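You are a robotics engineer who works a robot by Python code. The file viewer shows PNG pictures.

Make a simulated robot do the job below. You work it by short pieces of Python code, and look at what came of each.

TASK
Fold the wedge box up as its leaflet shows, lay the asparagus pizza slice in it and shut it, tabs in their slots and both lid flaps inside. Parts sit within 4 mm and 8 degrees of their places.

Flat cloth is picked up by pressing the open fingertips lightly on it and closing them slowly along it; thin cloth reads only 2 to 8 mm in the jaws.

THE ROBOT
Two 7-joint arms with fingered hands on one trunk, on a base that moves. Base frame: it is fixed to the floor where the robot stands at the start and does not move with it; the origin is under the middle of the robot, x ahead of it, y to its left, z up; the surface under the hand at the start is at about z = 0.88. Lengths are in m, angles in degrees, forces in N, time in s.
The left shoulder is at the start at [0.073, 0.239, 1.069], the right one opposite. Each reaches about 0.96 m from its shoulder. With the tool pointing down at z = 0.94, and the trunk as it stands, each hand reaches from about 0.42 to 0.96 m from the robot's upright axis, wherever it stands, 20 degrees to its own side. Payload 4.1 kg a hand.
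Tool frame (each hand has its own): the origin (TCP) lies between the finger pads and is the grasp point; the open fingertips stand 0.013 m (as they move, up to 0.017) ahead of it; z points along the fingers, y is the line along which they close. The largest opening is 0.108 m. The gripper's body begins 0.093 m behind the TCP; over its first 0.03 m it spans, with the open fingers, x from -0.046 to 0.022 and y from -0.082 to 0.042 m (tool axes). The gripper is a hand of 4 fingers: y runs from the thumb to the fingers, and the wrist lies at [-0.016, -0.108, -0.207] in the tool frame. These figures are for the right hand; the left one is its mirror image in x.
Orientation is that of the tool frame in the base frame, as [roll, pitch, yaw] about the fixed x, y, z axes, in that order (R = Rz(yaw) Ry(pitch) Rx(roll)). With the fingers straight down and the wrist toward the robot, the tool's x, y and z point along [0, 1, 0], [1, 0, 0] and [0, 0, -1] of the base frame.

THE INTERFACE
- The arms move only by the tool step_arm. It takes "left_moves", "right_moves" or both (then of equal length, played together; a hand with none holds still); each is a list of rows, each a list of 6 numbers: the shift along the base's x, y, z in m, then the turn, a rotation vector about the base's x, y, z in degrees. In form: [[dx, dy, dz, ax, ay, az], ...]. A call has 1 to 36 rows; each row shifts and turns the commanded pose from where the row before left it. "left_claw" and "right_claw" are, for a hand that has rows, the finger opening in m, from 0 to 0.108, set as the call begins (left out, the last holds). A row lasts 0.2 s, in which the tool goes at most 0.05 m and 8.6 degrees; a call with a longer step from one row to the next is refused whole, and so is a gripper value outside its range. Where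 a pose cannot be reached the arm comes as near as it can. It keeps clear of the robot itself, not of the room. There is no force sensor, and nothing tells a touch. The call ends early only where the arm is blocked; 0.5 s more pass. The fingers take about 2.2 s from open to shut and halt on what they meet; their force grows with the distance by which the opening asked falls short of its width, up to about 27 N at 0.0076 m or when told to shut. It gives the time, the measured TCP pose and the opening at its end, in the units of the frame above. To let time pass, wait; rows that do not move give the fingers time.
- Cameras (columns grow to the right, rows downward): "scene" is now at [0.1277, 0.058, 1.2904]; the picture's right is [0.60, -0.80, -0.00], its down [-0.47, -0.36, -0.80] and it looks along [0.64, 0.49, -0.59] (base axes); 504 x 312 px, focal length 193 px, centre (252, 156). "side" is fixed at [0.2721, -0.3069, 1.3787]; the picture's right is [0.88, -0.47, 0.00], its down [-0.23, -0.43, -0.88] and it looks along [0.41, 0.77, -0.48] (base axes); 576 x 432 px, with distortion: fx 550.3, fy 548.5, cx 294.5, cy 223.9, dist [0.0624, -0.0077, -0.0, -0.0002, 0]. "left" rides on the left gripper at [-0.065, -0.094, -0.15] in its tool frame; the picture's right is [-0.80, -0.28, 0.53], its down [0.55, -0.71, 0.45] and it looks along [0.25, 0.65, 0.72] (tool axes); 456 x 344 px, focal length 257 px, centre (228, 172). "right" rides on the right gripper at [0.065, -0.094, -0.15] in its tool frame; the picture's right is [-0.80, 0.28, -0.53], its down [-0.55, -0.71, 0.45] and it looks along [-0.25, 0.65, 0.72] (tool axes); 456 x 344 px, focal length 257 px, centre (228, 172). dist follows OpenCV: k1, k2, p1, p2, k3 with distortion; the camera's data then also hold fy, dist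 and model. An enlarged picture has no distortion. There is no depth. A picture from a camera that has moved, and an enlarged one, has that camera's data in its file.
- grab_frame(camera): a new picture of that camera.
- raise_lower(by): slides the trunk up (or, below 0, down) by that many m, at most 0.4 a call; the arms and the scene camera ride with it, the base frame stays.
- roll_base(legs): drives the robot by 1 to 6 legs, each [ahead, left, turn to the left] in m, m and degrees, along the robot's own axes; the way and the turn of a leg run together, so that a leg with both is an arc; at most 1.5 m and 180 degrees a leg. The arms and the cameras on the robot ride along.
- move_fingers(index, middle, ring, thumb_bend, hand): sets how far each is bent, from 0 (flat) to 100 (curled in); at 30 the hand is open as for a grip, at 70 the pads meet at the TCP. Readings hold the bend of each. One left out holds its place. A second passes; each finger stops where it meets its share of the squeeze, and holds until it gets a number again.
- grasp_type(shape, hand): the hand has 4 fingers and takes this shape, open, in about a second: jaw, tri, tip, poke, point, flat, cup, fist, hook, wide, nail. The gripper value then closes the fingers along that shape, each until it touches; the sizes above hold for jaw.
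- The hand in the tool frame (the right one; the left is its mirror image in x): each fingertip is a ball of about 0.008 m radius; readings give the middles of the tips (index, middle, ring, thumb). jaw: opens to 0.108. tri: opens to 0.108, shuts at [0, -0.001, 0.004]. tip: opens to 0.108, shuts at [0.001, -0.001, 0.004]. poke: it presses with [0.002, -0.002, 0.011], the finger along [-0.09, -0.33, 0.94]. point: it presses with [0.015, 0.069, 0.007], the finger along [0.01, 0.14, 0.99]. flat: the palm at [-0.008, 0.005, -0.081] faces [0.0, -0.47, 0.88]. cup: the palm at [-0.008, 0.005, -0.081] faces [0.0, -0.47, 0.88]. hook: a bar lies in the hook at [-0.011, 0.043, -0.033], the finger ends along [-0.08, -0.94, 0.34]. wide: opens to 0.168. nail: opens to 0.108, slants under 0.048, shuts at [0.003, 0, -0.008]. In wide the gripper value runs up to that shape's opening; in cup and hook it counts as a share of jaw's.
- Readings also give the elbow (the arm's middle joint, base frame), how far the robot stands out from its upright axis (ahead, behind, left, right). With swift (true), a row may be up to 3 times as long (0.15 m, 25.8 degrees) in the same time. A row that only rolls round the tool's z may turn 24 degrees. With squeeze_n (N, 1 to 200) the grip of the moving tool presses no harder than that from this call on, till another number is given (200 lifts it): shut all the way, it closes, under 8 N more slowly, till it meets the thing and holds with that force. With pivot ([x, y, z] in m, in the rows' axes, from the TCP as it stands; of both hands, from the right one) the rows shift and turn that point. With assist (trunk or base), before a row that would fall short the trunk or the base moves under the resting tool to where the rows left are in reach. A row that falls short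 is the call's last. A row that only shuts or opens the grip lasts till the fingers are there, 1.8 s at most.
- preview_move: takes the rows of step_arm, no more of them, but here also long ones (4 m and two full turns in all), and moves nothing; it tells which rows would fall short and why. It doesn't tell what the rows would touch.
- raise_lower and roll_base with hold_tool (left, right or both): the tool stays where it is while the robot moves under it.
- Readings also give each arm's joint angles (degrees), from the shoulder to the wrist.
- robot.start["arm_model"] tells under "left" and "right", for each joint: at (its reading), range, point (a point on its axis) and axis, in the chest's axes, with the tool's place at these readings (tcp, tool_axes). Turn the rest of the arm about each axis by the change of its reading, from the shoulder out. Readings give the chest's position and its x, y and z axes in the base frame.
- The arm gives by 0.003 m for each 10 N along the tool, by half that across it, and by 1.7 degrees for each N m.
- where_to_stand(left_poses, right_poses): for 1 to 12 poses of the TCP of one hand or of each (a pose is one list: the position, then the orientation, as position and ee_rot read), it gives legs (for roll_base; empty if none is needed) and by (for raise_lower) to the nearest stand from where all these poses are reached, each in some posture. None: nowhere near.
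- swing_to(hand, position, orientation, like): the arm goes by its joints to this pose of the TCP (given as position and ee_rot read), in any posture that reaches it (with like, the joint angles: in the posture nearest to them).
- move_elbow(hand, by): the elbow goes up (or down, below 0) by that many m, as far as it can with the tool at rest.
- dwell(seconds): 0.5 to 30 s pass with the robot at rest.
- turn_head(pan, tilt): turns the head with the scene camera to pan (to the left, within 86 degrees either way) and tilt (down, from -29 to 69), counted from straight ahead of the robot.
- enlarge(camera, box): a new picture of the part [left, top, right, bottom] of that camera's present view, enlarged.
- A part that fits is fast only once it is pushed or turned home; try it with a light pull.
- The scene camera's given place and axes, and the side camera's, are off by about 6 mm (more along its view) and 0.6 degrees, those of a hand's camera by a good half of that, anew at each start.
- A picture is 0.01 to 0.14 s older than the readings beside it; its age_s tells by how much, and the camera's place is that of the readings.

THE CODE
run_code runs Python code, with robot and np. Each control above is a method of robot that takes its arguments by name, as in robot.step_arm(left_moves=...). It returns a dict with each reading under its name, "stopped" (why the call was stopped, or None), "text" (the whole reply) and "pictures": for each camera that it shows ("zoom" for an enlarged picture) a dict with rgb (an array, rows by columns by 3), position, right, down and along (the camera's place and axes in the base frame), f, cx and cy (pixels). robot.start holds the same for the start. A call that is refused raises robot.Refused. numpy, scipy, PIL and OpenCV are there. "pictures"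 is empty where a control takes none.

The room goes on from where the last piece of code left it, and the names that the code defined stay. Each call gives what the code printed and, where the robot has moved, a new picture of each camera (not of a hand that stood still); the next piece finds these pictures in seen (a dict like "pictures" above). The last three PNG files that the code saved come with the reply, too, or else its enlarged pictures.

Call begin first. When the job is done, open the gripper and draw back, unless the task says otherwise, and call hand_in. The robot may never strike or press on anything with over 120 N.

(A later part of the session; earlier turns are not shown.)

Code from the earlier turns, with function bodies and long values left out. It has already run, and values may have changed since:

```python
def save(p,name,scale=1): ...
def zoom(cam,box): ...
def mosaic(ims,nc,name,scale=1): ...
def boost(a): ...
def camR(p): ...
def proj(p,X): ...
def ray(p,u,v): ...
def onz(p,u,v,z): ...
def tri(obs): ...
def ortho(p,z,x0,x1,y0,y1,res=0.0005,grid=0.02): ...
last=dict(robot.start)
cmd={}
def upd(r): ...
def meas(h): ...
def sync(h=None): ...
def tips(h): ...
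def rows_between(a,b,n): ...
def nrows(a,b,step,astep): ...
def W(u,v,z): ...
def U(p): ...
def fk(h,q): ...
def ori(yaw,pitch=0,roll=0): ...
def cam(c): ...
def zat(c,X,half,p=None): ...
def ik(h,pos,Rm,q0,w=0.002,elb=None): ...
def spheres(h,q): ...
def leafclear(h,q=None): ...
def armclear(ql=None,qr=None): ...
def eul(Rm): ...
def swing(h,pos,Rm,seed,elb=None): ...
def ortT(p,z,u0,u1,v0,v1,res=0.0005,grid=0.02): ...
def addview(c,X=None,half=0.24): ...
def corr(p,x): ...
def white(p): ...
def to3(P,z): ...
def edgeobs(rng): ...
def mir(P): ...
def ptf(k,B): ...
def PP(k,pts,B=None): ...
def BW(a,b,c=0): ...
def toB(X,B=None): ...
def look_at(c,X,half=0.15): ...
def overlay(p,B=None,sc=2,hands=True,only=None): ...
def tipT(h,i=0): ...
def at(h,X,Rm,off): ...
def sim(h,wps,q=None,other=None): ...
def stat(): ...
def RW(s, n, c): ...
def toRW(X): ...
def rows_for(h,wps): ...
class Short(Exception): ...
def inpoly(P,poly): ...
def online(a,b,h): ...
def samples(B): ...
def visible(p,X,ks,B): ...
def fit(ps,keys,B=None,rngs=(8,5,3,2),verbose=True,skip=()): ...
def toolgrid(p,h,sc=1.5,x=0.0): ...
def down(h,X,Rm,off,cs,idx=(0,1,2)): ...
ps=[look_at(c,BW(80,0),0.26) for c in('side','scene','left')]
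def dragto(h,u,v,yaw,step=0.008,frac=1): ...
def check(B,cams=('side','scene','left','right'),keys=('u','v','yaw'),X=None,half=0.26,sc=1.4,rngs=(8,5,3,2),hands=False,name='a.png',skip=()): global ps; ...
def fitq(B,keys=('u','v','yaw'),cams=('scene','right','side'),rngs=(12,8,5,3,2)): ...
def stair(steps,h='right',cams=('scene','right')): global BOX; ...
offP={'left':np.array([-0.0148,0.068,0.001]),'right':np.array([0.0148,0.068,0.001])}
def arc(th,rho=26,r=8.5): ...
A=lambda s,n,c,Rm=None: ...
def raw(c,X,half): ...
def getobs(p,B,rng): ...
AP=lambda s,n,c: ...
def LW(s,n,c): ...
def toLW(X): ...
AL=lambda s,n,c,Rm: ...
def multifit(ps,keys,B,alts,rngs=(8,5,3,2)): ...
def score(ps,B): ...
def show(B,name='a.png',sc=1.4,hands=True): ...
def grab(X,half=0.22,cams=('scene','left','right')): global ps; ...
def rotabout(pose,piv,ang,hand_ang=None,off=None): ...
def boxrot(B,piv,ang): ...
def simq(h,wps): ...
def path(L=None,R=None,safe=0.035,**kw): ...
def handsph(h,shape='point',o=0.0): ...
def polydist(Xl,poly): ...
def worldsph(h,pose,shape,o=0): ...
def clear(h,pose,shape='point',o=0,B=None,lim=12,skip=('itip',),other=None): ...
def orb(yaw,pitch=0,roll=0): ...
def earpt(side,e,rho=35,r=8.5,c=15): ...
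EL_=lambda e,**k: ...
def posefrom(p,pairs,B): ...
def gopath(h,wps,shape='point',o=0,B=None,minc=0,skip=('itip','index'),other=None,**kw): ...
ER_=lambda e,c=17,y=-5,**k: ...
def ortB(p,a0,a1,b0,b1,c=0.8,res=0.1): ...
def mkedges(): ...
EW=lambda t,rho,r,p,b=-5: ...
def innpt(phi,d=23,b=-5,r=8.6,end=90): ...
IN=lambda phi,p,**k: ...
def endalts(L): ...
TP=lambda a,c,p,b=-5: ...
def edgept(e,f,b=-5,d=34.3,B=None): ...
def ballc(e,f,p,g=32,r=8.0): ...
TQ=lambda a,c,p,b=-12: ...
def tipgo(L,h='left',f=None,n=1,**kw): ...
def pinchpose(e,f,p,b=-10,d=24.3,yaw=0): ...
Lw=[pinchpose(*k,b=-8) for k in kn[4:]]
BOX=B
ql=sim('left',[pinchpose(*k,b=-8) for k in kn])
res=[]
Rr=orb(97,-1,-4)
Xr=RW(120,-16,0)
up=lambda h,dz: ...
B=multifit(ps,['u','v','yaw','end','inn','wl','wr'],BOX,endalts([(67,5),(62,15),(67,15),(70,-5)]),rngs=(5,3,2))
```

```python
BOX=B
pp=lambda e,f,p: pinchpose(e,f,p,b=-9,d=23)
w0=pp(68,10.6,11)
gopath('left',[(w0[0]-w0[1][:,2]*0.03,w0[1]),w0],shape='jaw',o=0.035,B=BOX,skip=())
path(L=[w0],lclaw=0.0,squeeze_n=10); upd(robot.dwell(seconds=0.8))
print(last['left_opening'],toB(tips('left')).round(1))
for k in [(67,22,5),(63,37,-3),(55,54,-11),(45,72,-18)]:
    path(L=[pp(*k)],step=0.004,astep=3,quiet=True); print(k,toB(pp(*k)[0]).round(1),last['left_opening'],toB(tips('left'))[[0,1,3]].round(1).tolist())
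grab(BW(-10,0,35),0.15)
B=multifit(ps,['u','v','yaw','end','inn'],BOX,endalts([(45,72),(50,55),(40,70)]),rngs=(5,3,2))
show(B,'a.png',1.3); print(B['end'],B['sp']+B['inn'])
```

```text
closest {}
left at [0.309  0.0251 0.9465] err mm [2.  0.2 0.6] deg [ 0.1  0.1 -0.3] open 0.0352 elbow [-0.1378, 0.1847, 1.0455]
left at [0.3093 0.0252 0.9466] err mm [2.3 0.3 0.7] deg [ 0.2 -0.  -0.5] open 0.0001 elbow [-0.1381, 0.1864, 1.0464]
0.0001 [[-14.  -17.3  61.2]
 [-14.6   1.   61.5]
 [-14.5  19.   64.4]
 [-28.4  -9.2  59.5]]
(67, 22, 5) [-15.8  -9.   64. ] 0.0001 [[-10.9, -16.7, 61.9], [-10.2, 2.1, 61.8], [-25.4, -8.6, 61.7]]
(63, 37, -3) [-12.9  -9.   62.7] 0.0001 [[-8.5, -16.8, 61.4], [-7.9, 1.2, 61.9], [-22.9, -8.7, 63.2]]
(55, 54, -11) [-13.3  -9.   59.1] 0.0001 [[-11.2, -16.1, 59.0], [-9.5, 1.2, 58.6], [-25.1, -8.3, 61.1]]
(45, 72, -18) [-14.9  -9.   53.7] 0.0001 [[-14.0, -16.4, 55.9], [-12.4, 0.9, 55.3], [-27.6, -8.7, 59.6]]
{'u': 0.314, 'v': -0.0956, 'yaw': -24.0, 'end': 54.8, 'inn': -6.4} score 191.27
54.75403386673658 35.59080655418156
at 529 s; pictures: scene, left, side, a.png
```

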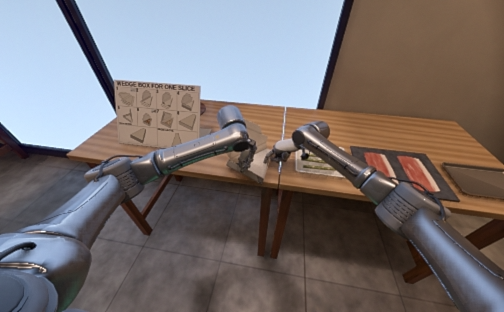

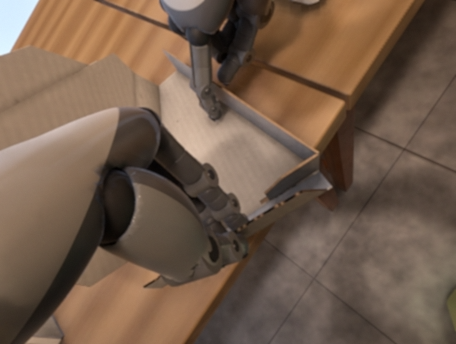

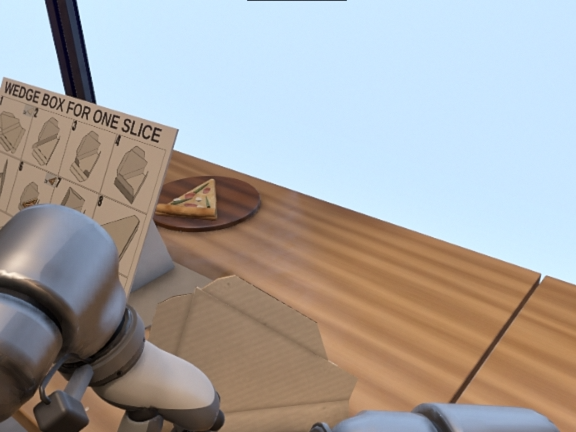

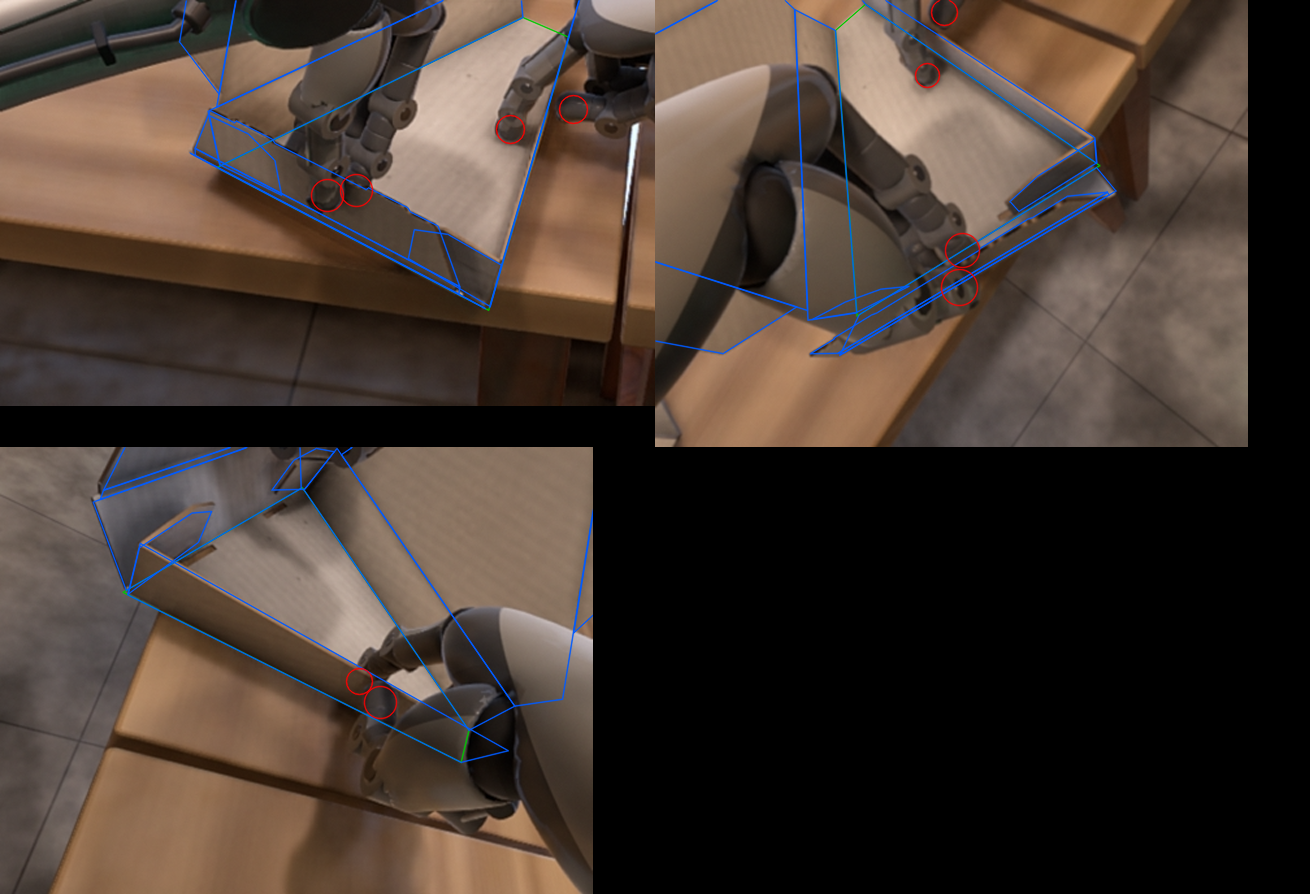

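```python
for k in [(35,90,-23),(25,108,-28)]:
    w=pp(*k); path(L=[(w[0]+BW(2,0,0)-BW(0,0,0),w[1])],step=0.004,astep=3,quiet=True,lclaw=0.0,squeeze_n=20); print(k,toB(w[0]).round(1),last['left_opening'],toB(tips('left'))[[0,1,3]].round(1).tolist())
grab(BW(-10,0,30),0.15)
B=multifit(ps,['u','v','yaw','end','sp','inn'],BOX,endalts([(25,108),(35,85),(45,70)]),rngs=(5,3,2))
show(B,'a.png',1.3); print(B['end'],B['sp']+B['inn'],toB(PP('inn',[-75.3,-9,0],B)).round(1),stat())
```

```text
(35, 90, -23) [-16.   -9.   47.2] 0.0001 [[-13.5, -13.8, 49.7], [-12.8, 2.2, 49.2], [-24.7, -8.1, 54.5]]
(25, 108, -28) [-16.5  -9.   39.6] 0.0001 [[-12.5, -14.9, 39.5], [-14.0, 1.2, 39.8], [-25.3, -9.0, 46.2]]
{'u': 0.3146, 'v': -0.0951, 'yaw': -24.3, 'end': 33.0, 'sp': 37.8, 'inn': 48.3} score 188.28
leaf L/R 0.247 0.343 arms 0.055
32.992223721808195 86.12357899995594 [-15.6  -8.1  54.3] None
at 531 s; pictures: scene, right, left, side, a.png
```

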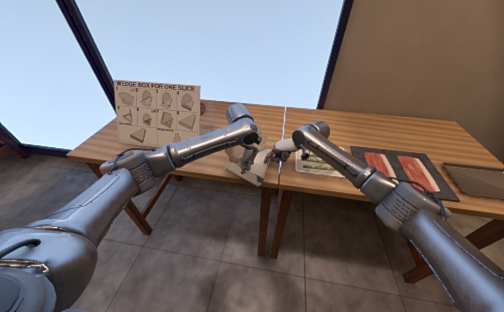

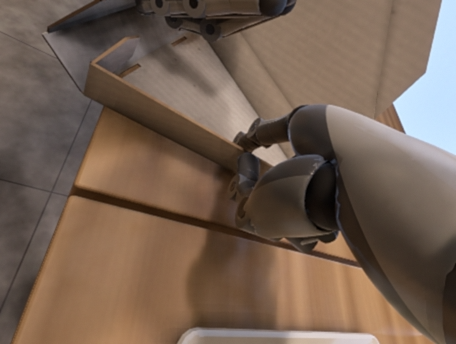

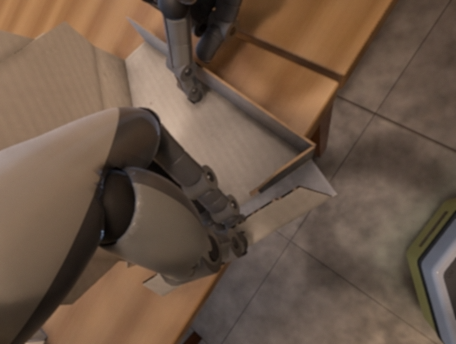

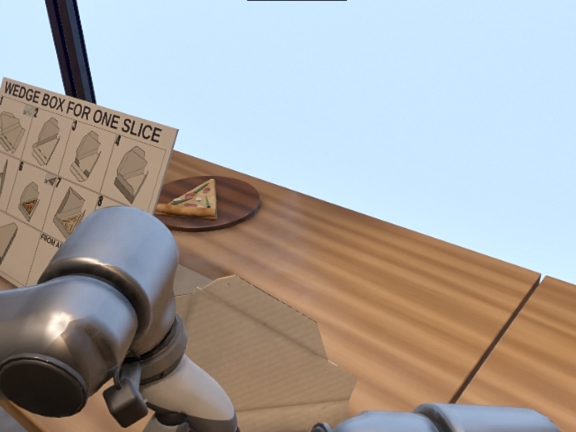

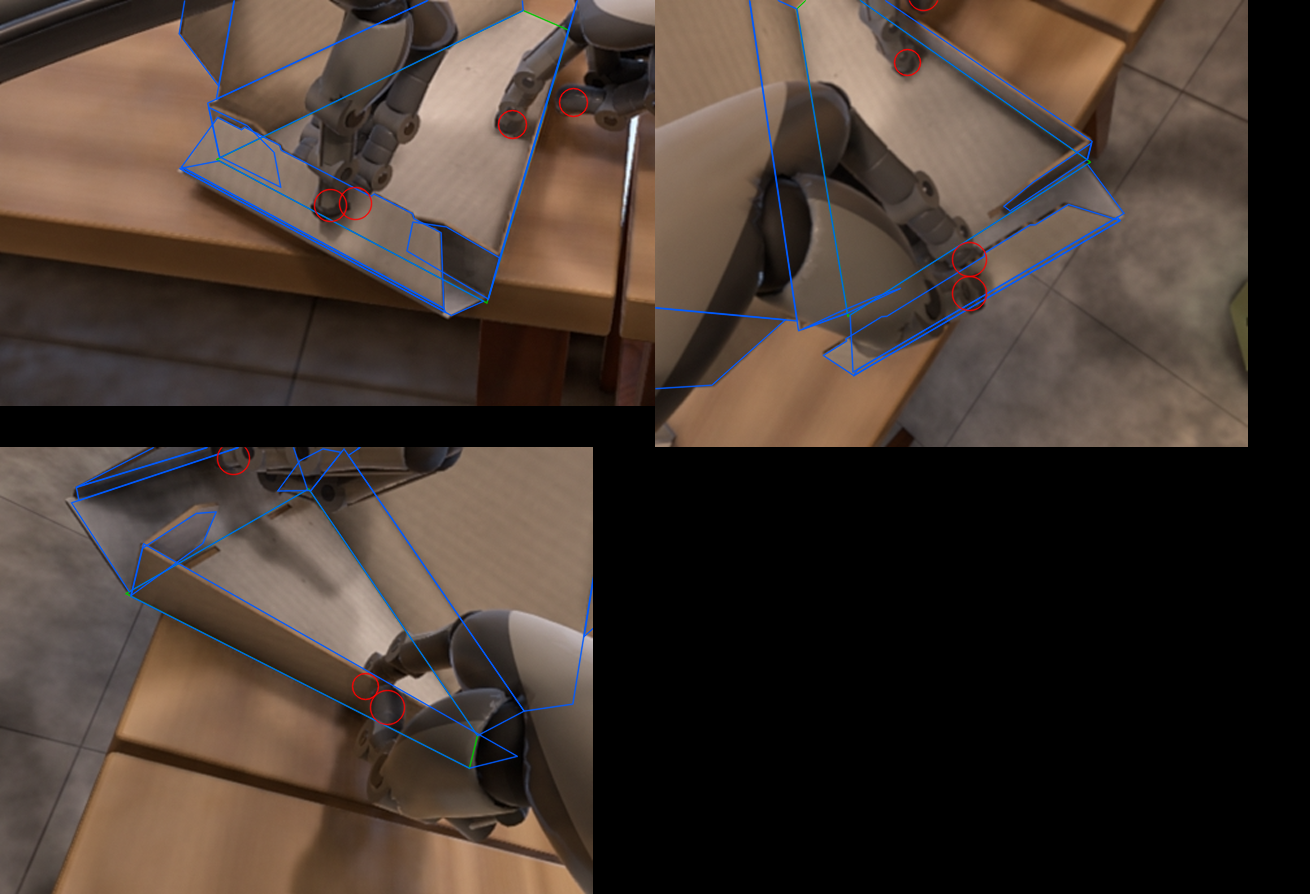

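```python
dB=lambda a,b,c: BW(a,b,c)-BW(0,0,0)
for k,o_ in [((15,125,-33),(3,0,-1)),((5,142,-38),(4,0,-2))]:
    w=pp(*k); path(L=[(w[0]+dB(*o_),w[1])],step=0.004,astep=3,quiet=True); print(k,toB(w[0]).round(1),last['left_opening'],toB(tips('left')).round(1).tolist())
grab(BW(-10,0,20),0.15)
B=multifit(ps,['u','v','yaw','end','sp','inn'],BOX,endalts([(5,140),(15,120),(22,110)]),rngs=(5,3,2))
show(B,'a.png',1.3); print(B['end'],B['sp']+B['inn'],toB(PP('inn',[-75.3,-9,0],B)).round(1),stat())
```

```text
(15, 125, -33) [-16.6  -9.   31.5] 0.0001 [[-13.5, -15.5, 30.8], [-13.6, 1.8, 31.2], [-11.3, 19.4, 34.2], [-24.4, -8.4, 38.5]]
(5, 142, -38) [-15.9  -9.   22.9] 0.0001 [[-13.4, -15.8, 21.2], [-12.6, 2.0, 20.6], [-10.6, 19.5, 23.1], [-22.5, -8.9, 29.3]]
{'u': 0.3157, 'v': -0.0958, 'yaw': -24.4, 'end': 8.1, 'sp': 76.8, 'inn': 48.5} score 188.32
leaf L/R 0.244 0.345 arms 0.044
8.059543474436868 125.28724979714747 [-11.8  -8.3  35. ] None
at 533 s; pictures: scene, right, left, side, a.png
```

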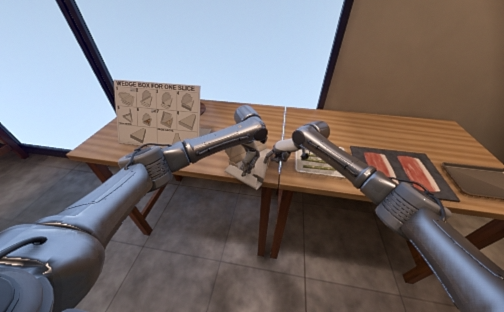

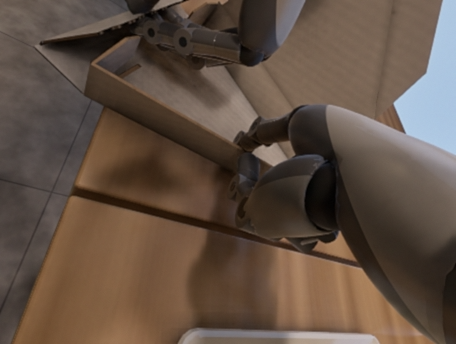

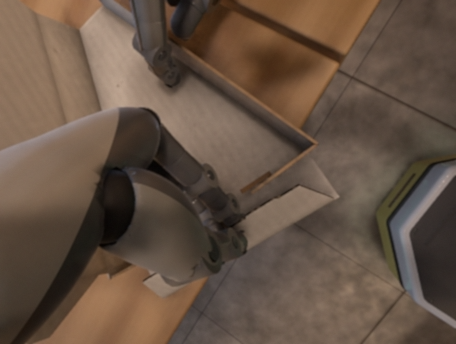

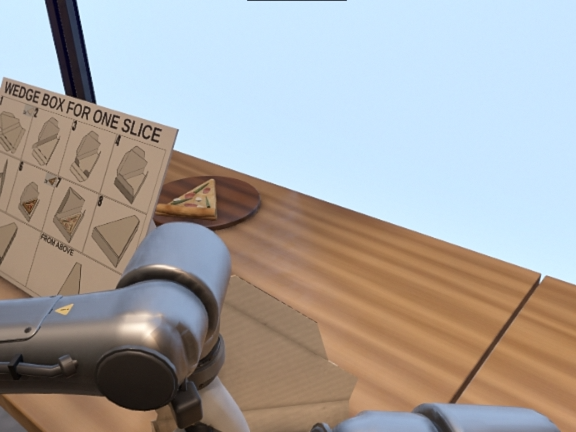

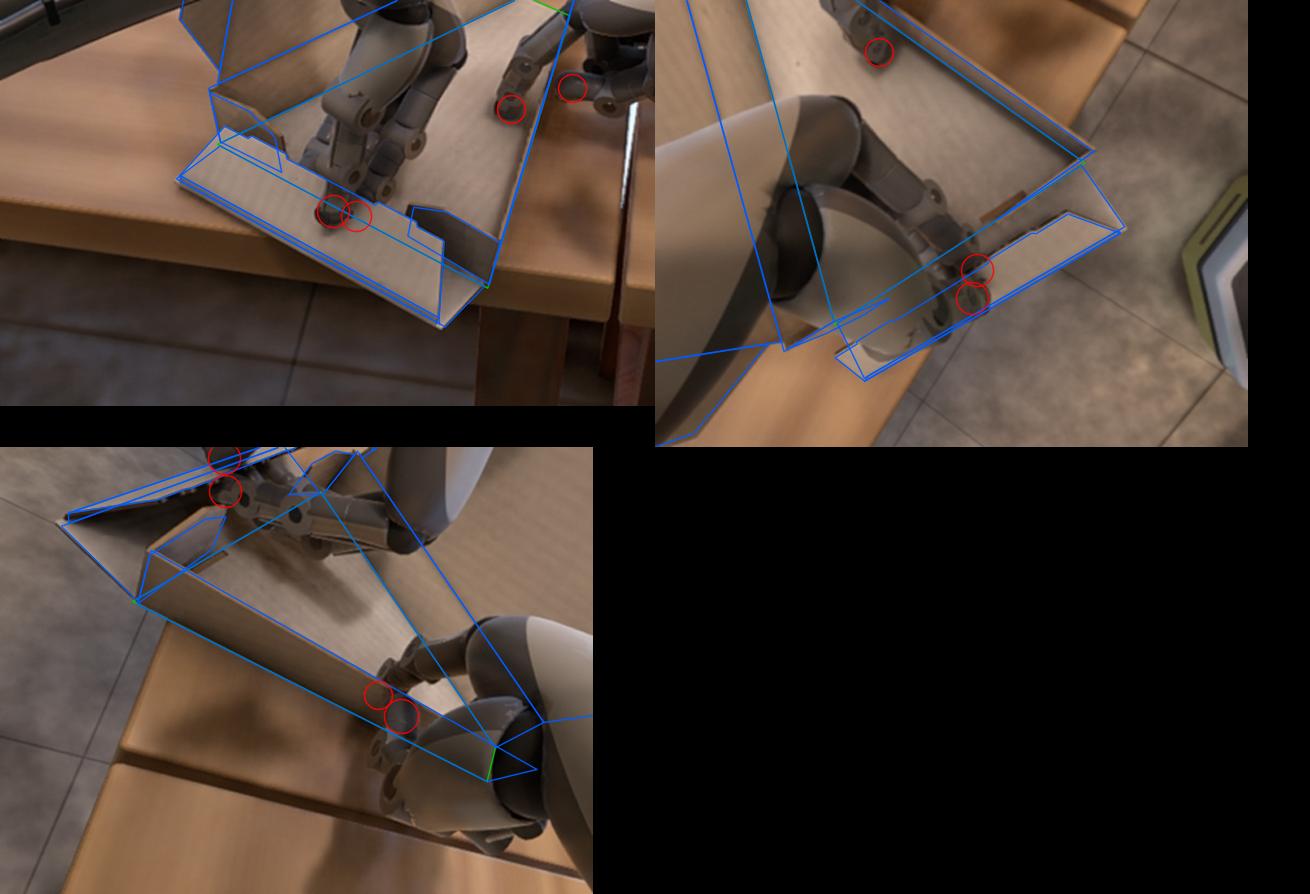

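```python
w=pp(5,142,-40); path(L=[(w[0]+dB(9,0,-8),w[1])],step=0.003,astep=3,quiet=True); print(toB(tips('left')).round(1).tolist())
upd(robot.dwell(seconds=2))
grab(BW(-10,0,20),0.15)
B=multifit(ps,['u','v','yaw','end','sp','inn'],BOX,endalts([(2,145),(5,135)]),rngs=(5,3,2))
print(B['end'],B['sp']+B['inn'],toB(PP('inn',[-75.3,-9,0],B)).round(1),stat()); show(B,'b.png',1.0)
path(L=[pp(10,115,-28),pp(18,95,-20)],step=0.004,astep=3,quiet=True)
path(L=[cmd['left']],lclaw=0.03,quiet=True); upd(robot.dwell(seconds=1))
print(last['left_opening'],toB(tips('left')).round(1).tolist())
grab(BW(-10,0,25),0.15)
B=multifit(ps,['u','v','yaw','end','sp','inn'],BOX,endalts([(20,80),(15,100),(25,65),(30,90)]),rngs=(5,3,2))
show(B,'a.png',1.3); print(B['end'],B['sp']+B['inn'],toB(PP('inn',[-75.3,-9,0],B)).round(1))
```

```text
[[-7.8, -17.3, 12.9], [-6.7, -0.1, 12.8], [-4.9, 18.9, 14.6], [-15.7, -9.2, 23.0]]
{'u': 0.3156, 'v': -0.0956, 'yaw': -24.5, 'end': 1.5, 'sp': 128.1, 'inn': 9.4} score 187.47
leaf L/R 0.241 0.345 arms 0.041
1.472500636291912 137.43659280387737 [-6.3 -8.1 27.3] None
0.0294 [[-6.9, -17.0, 30.2], [-6.2, 1.9, 28.9], [-3.7, 18.5, 34.3], [-48.9, -6.9, 47.0]]
{'u': 0.3149, 'v': -0.0969, 'yaw': -24.1, 'end': 21.8, 'sp': 38.0, 'inn': 45.2} score 157.18
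21.797286305956494 83.16273973433731 [-26.5  -9.7  50.8]
at 541 s; pictures: scene, right, left, side, b.png, a.png
```

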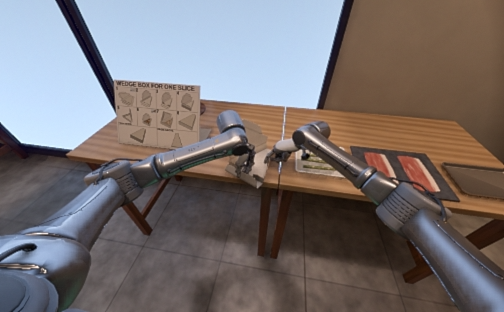

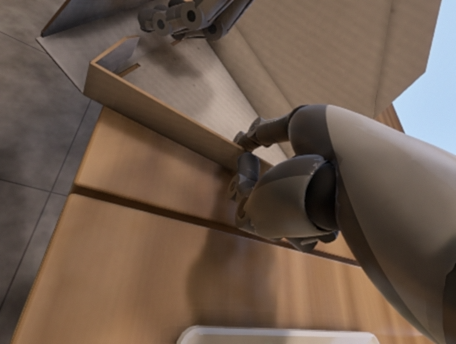

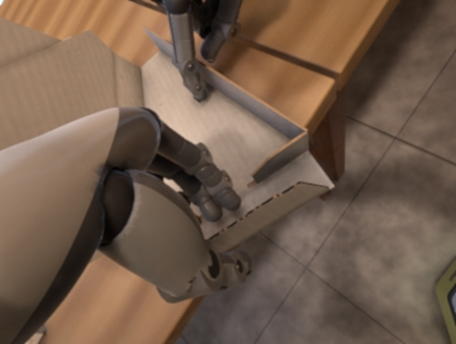

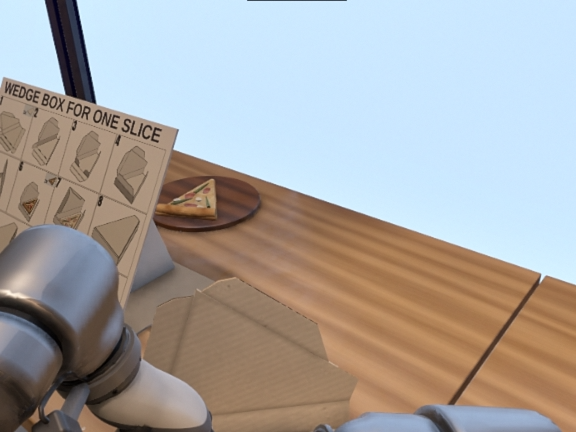

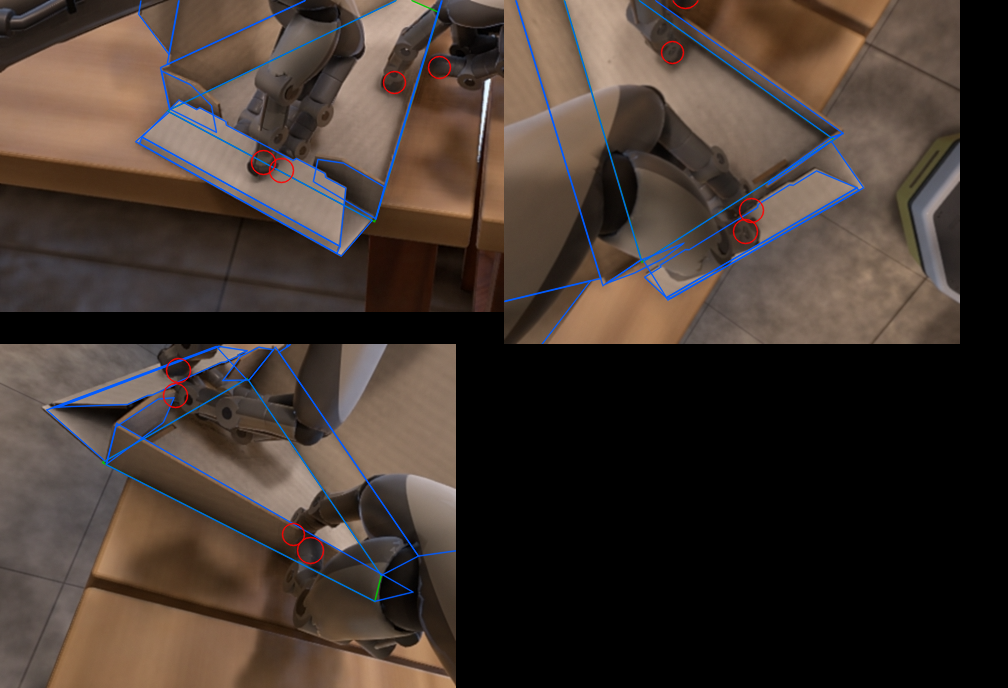

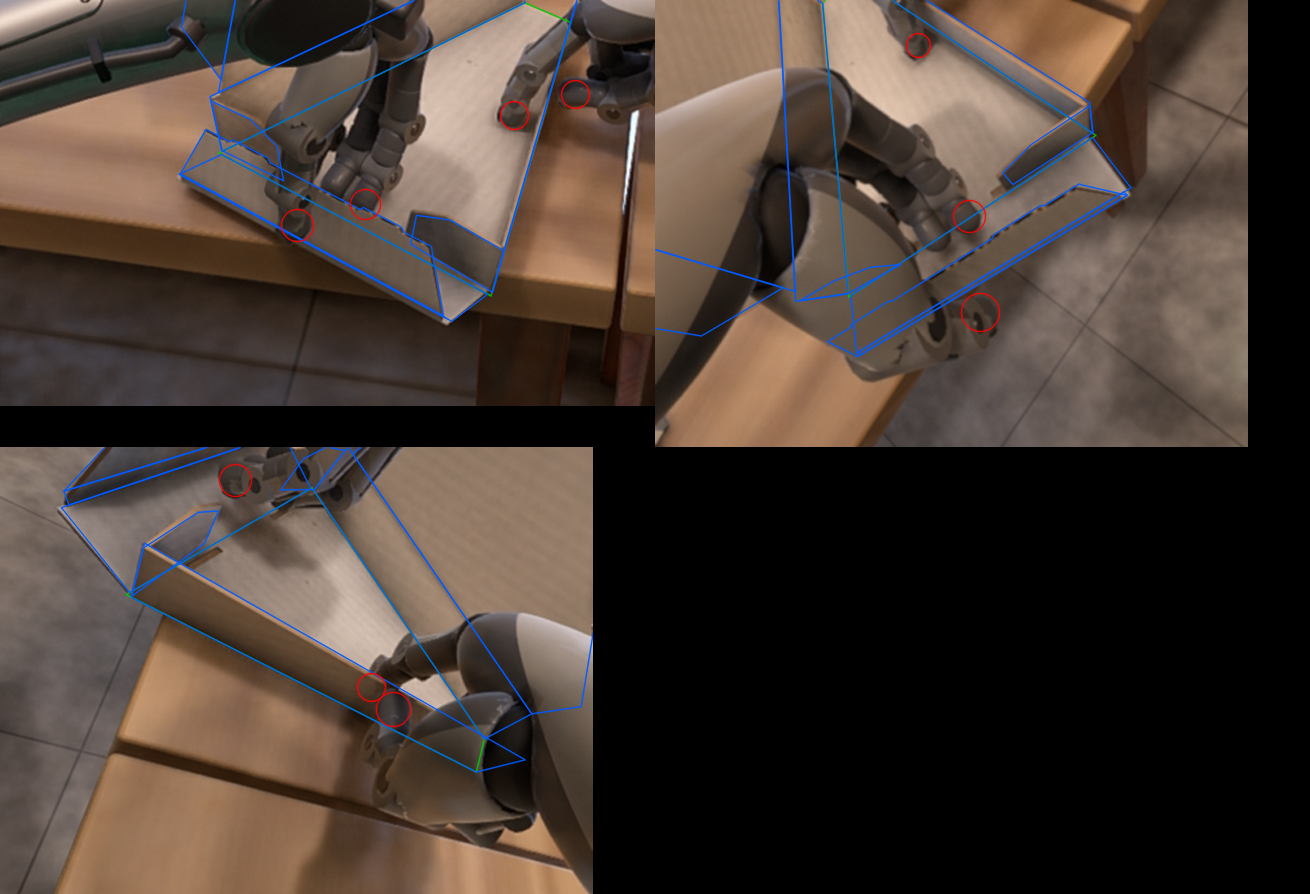

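```python
BOX=B
gopath('left',[(cmd['left'][0]+dB(-3,0,45),orb(0,-12)),(BW(-50,-9,105),orb(0,10))],shape='jaw',o=0.03,B=BOX,skip=())
def jawpose(Tb,Fb,b=-9,yaw=0):
    Tb=np.array(Tb,float); Fb=np.array(Fb,float); d=Fb-Tb; D=np.linalg.norm(d); p=np.degrees(np.arctan2(d[1],d[0])); m=(Tb+Fb)/2
    return at('left',BW(m[0],b,m[1]),orb(yaw,p),[0,0,0.003]),max(D-16,0)/1000,p
def thumbpose(Tb,p,o,b=-9):
    t=np.radians(p); return jawpose(Tb,np.array(Tb)+(o*1000+16)*np.array([np.cos(t),np.sin(t)]),b)[0]
Rr=orb(95,-15,-10); Xr=BW(112,2,0); wr_=at('right',Xr+[0,0,0.007],Rr,offP['right'])
print(clear('right',wr_,'point',0,BOX,lim=25)); qr=sim('right',[wr_])
rs=[(22,(-46,8),40),(25,(-40,9),40),(35,(-33,12),42),(50,(-25,17),45),(65,(-18,21.5),47),(78,(-12,24),48),(88,(-7.5,25),48)]
for e,Tb,p in rs:
    print(e,clear('left',thumbpose(Tb,p,0.05,b=-15),'jaw',0.05,dict(BOX,end=e,sp=41,inn=42),lim=15,skip=(),other=('right',wr_,'point')))
def fb(e,f,d=24,r=7): 
    x=toB(PP('inn',[-41-d,0,-r],dict(BOX,end=e,sp=f/2,inn=f/2))); return x[0],x[2]
hem=[(88,83,25),(88,110,23),(88,135,20),(89,160,16),(90,180,13)]
for e,f,ct in hem:
    w,o,p=jawpose((-8,ct),fb(e,f))
    print(e,f,np.round(fb(e,f),1),round(o*1000,1),round(p),clear('left',w,'jaw',o,dict(BOX,end=e,sp=f/2,inn=f/2),lim=15,skip=('itip','mtip','rtip','ttip'),other=('right',wr_,'point')))
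sim('left',[thumbpose(Tb,p,0.05) for e,Tb,p in rs]+[jawpose((-8,ct),fb(e,f))[0] for e,f,ct in hem],other=qr)
```

```text
closest {'inn': ('mtip', 10)}
left at [0.2785 0.0263 0.9904] err mm [0.8 1.5 3.2] deg [ 0.2 -0.2  0.1] open 0.0291 elbow [-0.1492, 0.2056, 1.0685]
{'floor': ('index', 16), 'wr': ('thumb', 9), 'table': ('index', 18)}
sim right [ 69.  13. -59.  57.  64. -66. -23.] err 0.0 leaf 0.284 arms 0.098
22 {'end': ('ttip', 5), 'sp': ('ttip', 5), 'inn': ('ttip', 6)}
25 {'end': ('ttip', 1), 'sp': ('ttip', 1), 'inn': ('ttip', 3), 'table': ('ttip', 12)}
35 {'end': ('ttip', 0), 'sp': ('ttip', 0), 'inn': ('ttip', 4), 'table': ('ttip', 10)}
50 {'end': ('ttip', 0), 'sp': ('ttip', 2), 'inn': ('ttip', 5), 'table': ('ttip', 12)}
65 {'end': ('ttip', -1), 'sp': ('ttip', 3), 'inn': ('ttip', 7)}
78 {'end': ('ttip', -2), 'sp': ('ttip', 3), 'inn': ('ttip', 8)}
88 {'end': ('ttip', -2), 'sp': ('ttip', 4), 'inn': ('ttip', 9)}
88 83 [24.5 50.5] 25.3 38 {'inn': ('index', 14)}
88 110 [27.7 38.2] 22.8 23 {'end': ('thumb', 15), 'sp': ('thumb', 15), 'inn': ('index', 14)}
88 135 [25.6 26.8] 18.3 11 {'end': ('thumb', 12), 'sp': ('thumb', 12), 'inn': ('index', 12)}
89 160 [19.4 17.1] 11.4 2 {'end': ('thumb', 10), 'sp': ('thumb', 10), 'inn': ('index', 10)}
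90 180 [12. 12.] 4.0 -3 {'end': ('thumb', 11), 'sp': ('index', 9), 'inn': ('index', 7)}
sim left [ 39.  35. -45. 104.  34. -73.  34.] err 0.0 leaf 0.242 arms 0.033
at 544 s; pictures: scene, right, left, side
```

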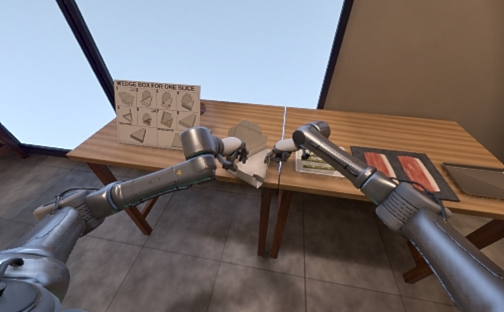

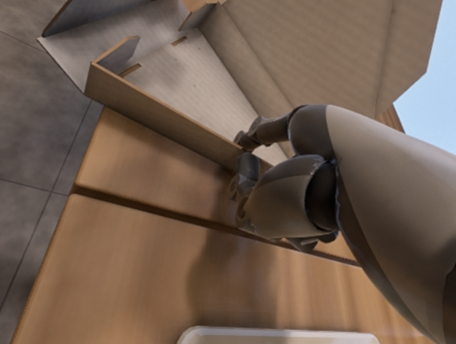

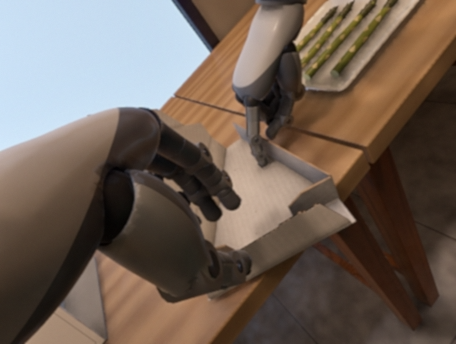

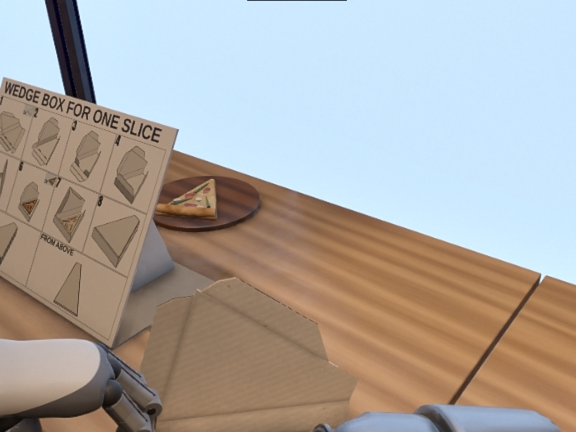

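```python
gopath('right',[up('right',0.03),at('right',Xr+[0,0,0.036],Rr,offP['right']),at('right',Xr+[0,0,0.014],Rr,offP['right'])],B=BOX,skip=('itip',),other=('left',cmd['left'],'jaw',0.03))
down('right',Xr,Rr,offP['right'],[7,3,0],idx=(0,))
path(L=[cmd['left']],lclaw=0.05,quiet=True)
gopath('left',[thumbpose((-85,50),30,0.05,b=-12),thumbpose((-62,12),40,0.05,b=-12),thumbpose((-47,8),40,0.05,b=-12)],shape='jaw',o=0.05,B=BOX,skip=())
grab(BW(-10,0,25),0.15)
B=multifit(ps,['u','v','yaw','end','inn'],BOX,endalts([(22,83),(27,78)]),rngs=(5,3,2)); print(B['end'],B['sp']+B['inn'],toB(tips('left'))[3].round(1))
assert abs(B['u']-BOX['u'])<0.003 and abs(B['end']-23)<6
for e,Tb,p in rs[1:5]:
    path(L=[thumbpose(Tb,p,0.05,b=-12)],step=0.004,astep=3,quiet=True); print(e,Tb,toB(tips('left'))[3].round(1))
grab(BW(0,0,30),0.15)
B=multifit(ps,['u','v','yaw','end','inn'],BOX,endalts([(62,83),(55,90)]),rngs=(5,3,2)); print(B['end'],B['sp']+B['inn'])
show(B,'a.png',1.3)
```

```text
closest {'wr': ('thumb', 4)}
right at [ 0.4609 -0.0313  0.9158] err mm [ 2.4  0.2 -1.4] deg [ 0.   0.2 -0.1] open 0.0 elbow [0.2667, -0.3843, 1.1503]
7 [9.1] [ 0.9 -1.5 -0.2]
3 [6.9] [ 0.6 -1.4  2.3]
0 [7.0] [0.4 0.2 4.1]
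closest {'inn': ('mtip', 6), 'sp': ('ttip', 6), 'end': ('ttip', 6)}
left at [0.3054 0.0236 0.9154] err mm [1.4 2.4 1.7] deg [ 0.   0.2 -0.1] open 0.0484 elbow [-0.2413, 0.0983, 0.9427]
{'u': 0.3143, 'v': -0.0967, 'yaw': -24.2, 'end': 17.3, 'inn': 42.1} score 152.29
17.252756425990437 91.85478615985915 [-45.4  -6.5  10.4]
25 (-40, 9) [-42.6  -7.   10.2]
35 (-33, 12) [-32.3  -7.1  15. ]
50 (-25, 17) [-25.6  -7.   19.4]
65 (-18, 21.5) [-17.9  -6.8  23.4]
{'u': 0.3143, 'v': -0.097, 'yaw': -24.1, 'end': 61.4, 'inn': 40.0} score 129.5
61.4275908692804 93.98900663980002
at 555 s; pictures: scene, right, left, side, a.png
```

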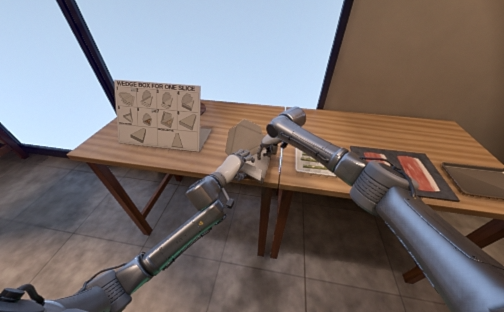

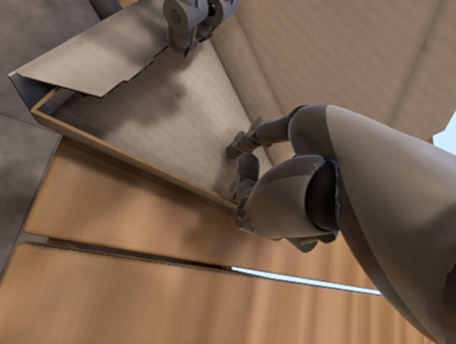

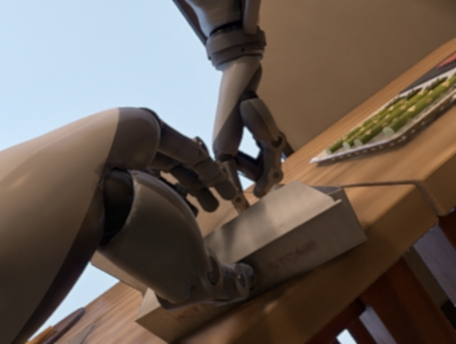

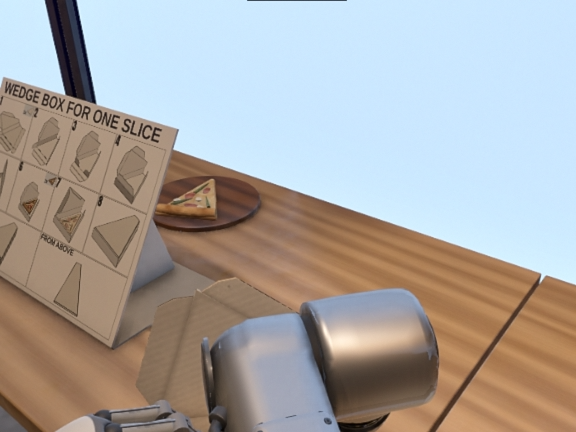

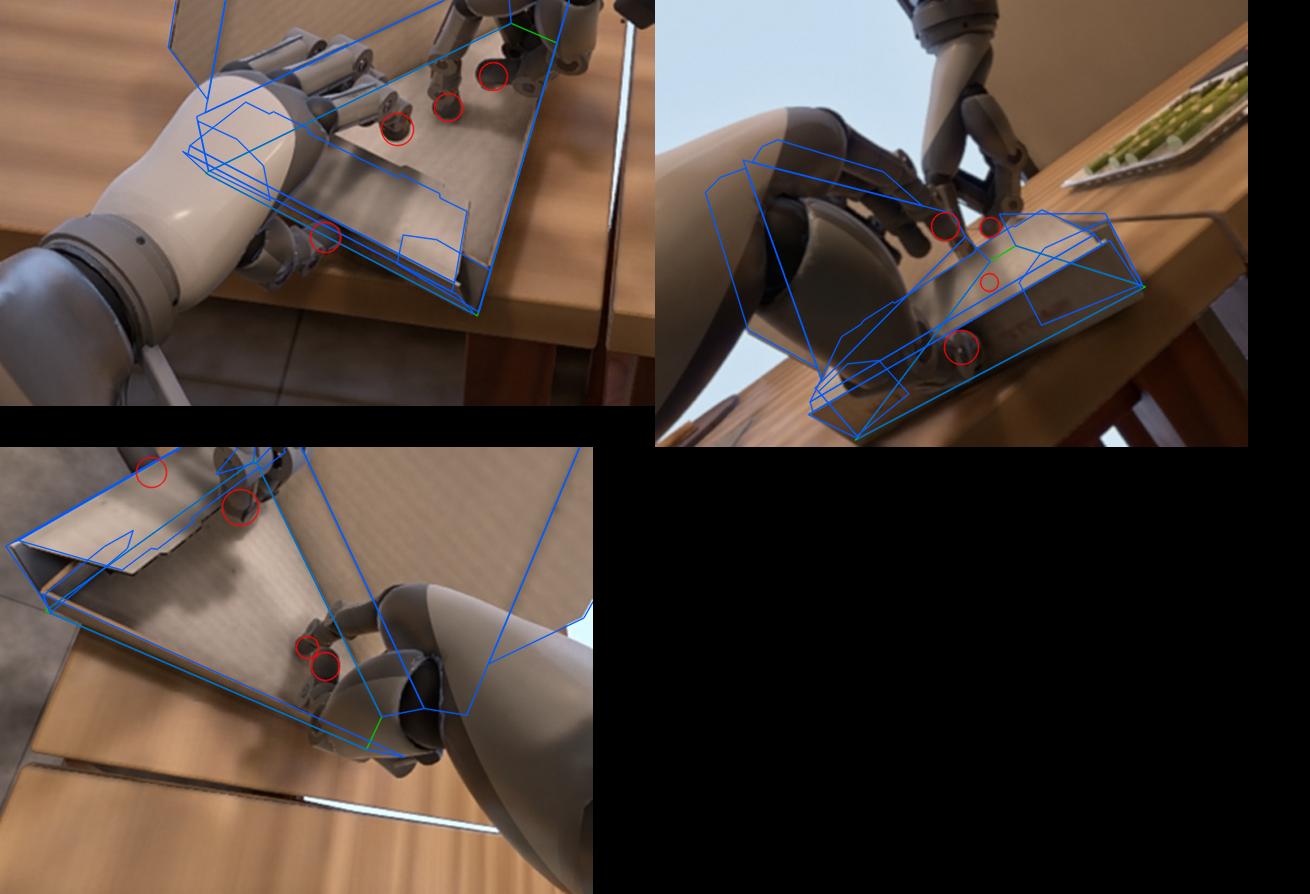

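```python
for e,Tb,p in [(78,(-12,23),47),(88,(-7,23),46)]:
    path(L=[thumbpose(Tb,p,0.05,b=-12)],step=0.003,astep=3,quiet=True); print(e,Tb,toB(tips('left'))[3].round(1))
grab(BW(10,0,30),0.15)
B=multifit(ps,['u','v','yaw','end','inn','wl','wr'],dict(BOX,u=0.3143,v=-0.097),endalts([(85,90),(78,90),(85,75)]),rngs=(5,3,2)); print(B['end'],B['sp']+B['inn'])
show(B,'a.png',1.3); mosaic([p['rgb'] for p in ps],2,'b.png')
```

```text
78 (-12, 23) [-12.2  -6.6  24.4]
88 (-7, 23) [-7.8 -7.8 24.8]
{'u': 0.3138, 'v': -0.0948, 'yaw': -24.0, 'end': 87.1, 'inn': 35.6, 'wl': 84.7, 'wr': 83.3} score 126.62
87.08089931921684 89.6048259667808
at 557 s; pictures: scene, right, left, side, a.png, b.png
```

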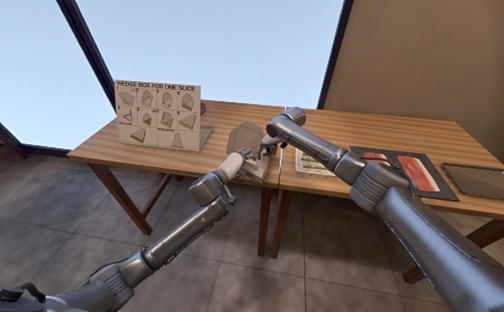

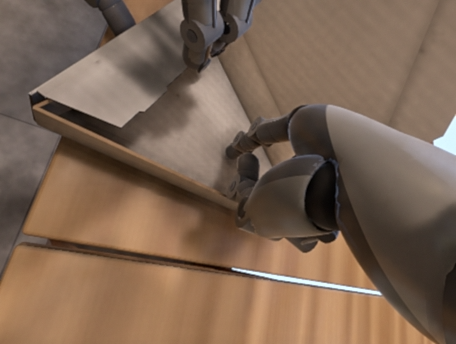

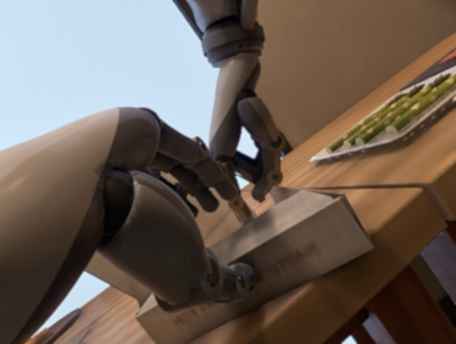

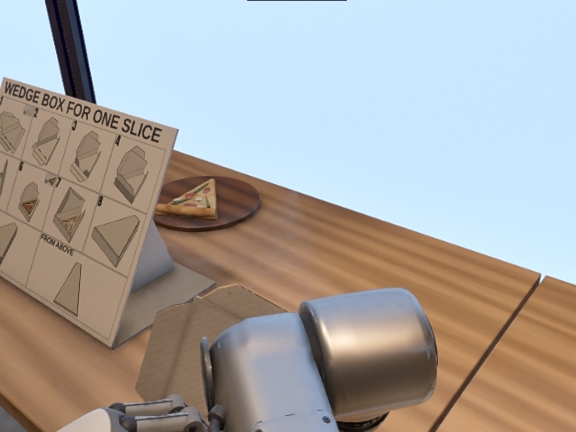

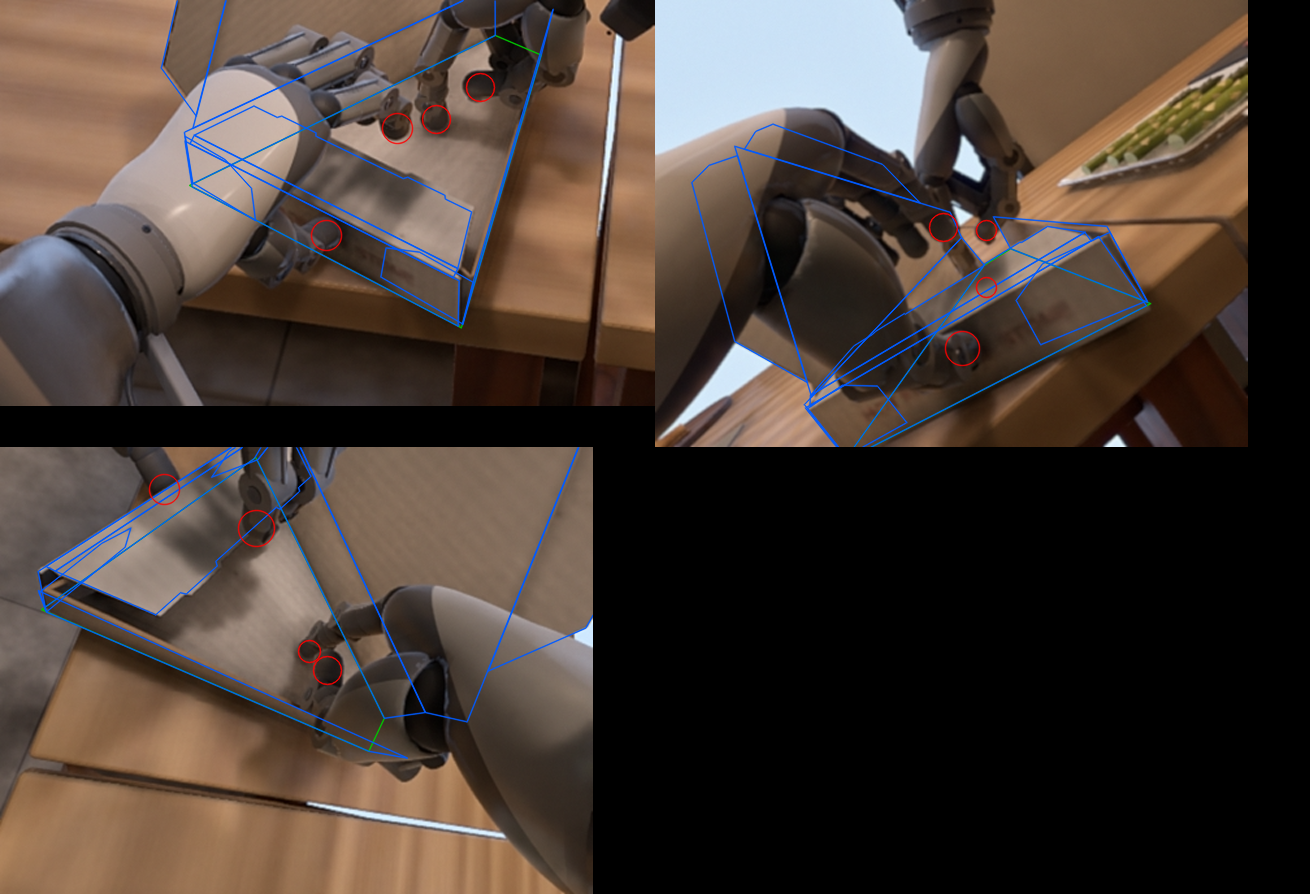

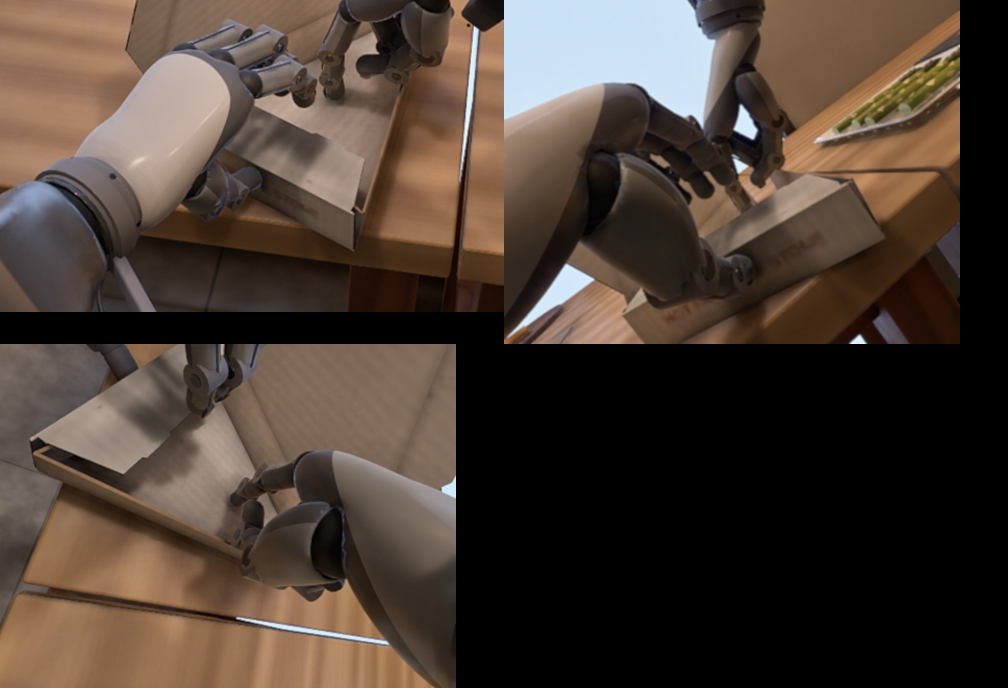

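```python
BOX=B
def jawgo(Tb,Fb,b=-12,**kw):
    w,o,p=jawpose(Tb,Fb,b); path(L=[w],lclaw=round(o,4),step=0.003,astep=3,quiet=True,**kw)
    t=toB(tips('left')); print('cmd',np.round(Tb,1),np.round(Fb,1),'o',round(o*1000,1),'p',round(p),'| thumb',t[3,[0,2]].round(1),'idx',t[0,[0,2]].round(1),'mid',t[1,[0,2]].round(1),'ring',t[2,[0,2]].round(1))
for Tb,Fb in [((-7.5,23),(36,65)),((-7.5,23),(33,60)),((-7.5,23),(30.5,55)),((-7.5,23),(28,49)),((-7.5,22),(27.5,40)),((-7.5,20.5),(26,30)),((-7.5,19),(23,22))]:
    jawgo(Tb,Fb)
grab(BW(10,0,25),0.15)
B=multifit(ps,['u','v','yaw','end','inn','wl','wr'],BOX,endalts([(86,135),(86,120),(80,145)]),rngs=(5,3,2)); print(B['end'],B['sp']+B['inn'])
show(B,'a.png',1.3); mosaic([p['rgb'] for p in ps],2,'b.png')
```

```text
cmd [-7.5 23. ] [36 65] o 44.5 p 44 | thumb [-6.7 25.1] idx [36.  65.9] mid [37.8 66.9] ring [33.6 67.1]
cmd [-7.5 23. ] [33 60] o 38.9 p 42 | thumb [-7.8 25.2] idx [32.3 59.1] mid [32.8 60.2] ring [28.  60.4]
cmd [-7.5 23. ] [30.5 55. ] o 33.7 p 40 | thumb [-8.6 25.7] idx [27.9 54.8] mid [29.8 56.8] ring [23.8 57.4]
cmd [-7.5 23. ] [28 49] o 28.0 p 36 | thumb [-7.4 24.3] idx [26.1 47.7] mid [29. 49.] ring [23.  50.5]
cmd [-7.5 22. ] [27.5 40. ] o 23.4 p 27 | thumb [-7.6 26. ] idx [23.9 40.4] mid [26.2 40.9] ring [20.5 42.4]
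cmd [-7.5 20.5] [26 30] o 18.8 p 16 | thumb [-5.9 25. ] idx [22.5 32.7] mid [24.4 34.9] ring [20.  35.6]
cmd [-7.5 19. ] [23 22] o 14.6 p 6 | thumb [-5.7 26.3] idx [23.  28.7] mid [23.7 28. ] ring [21.4 30.2]
{'u': 0.3134, 'v': -0.0943, 'yaw': -24.0, 'end': 90.3, 'inn': 56.4, 'wl': 84.3, 'wr': 90.6} score 161.74
90.32026257378475 137.37659351690462
at 564 s; pictures: scene, right, left, side, a.png, b.png
```

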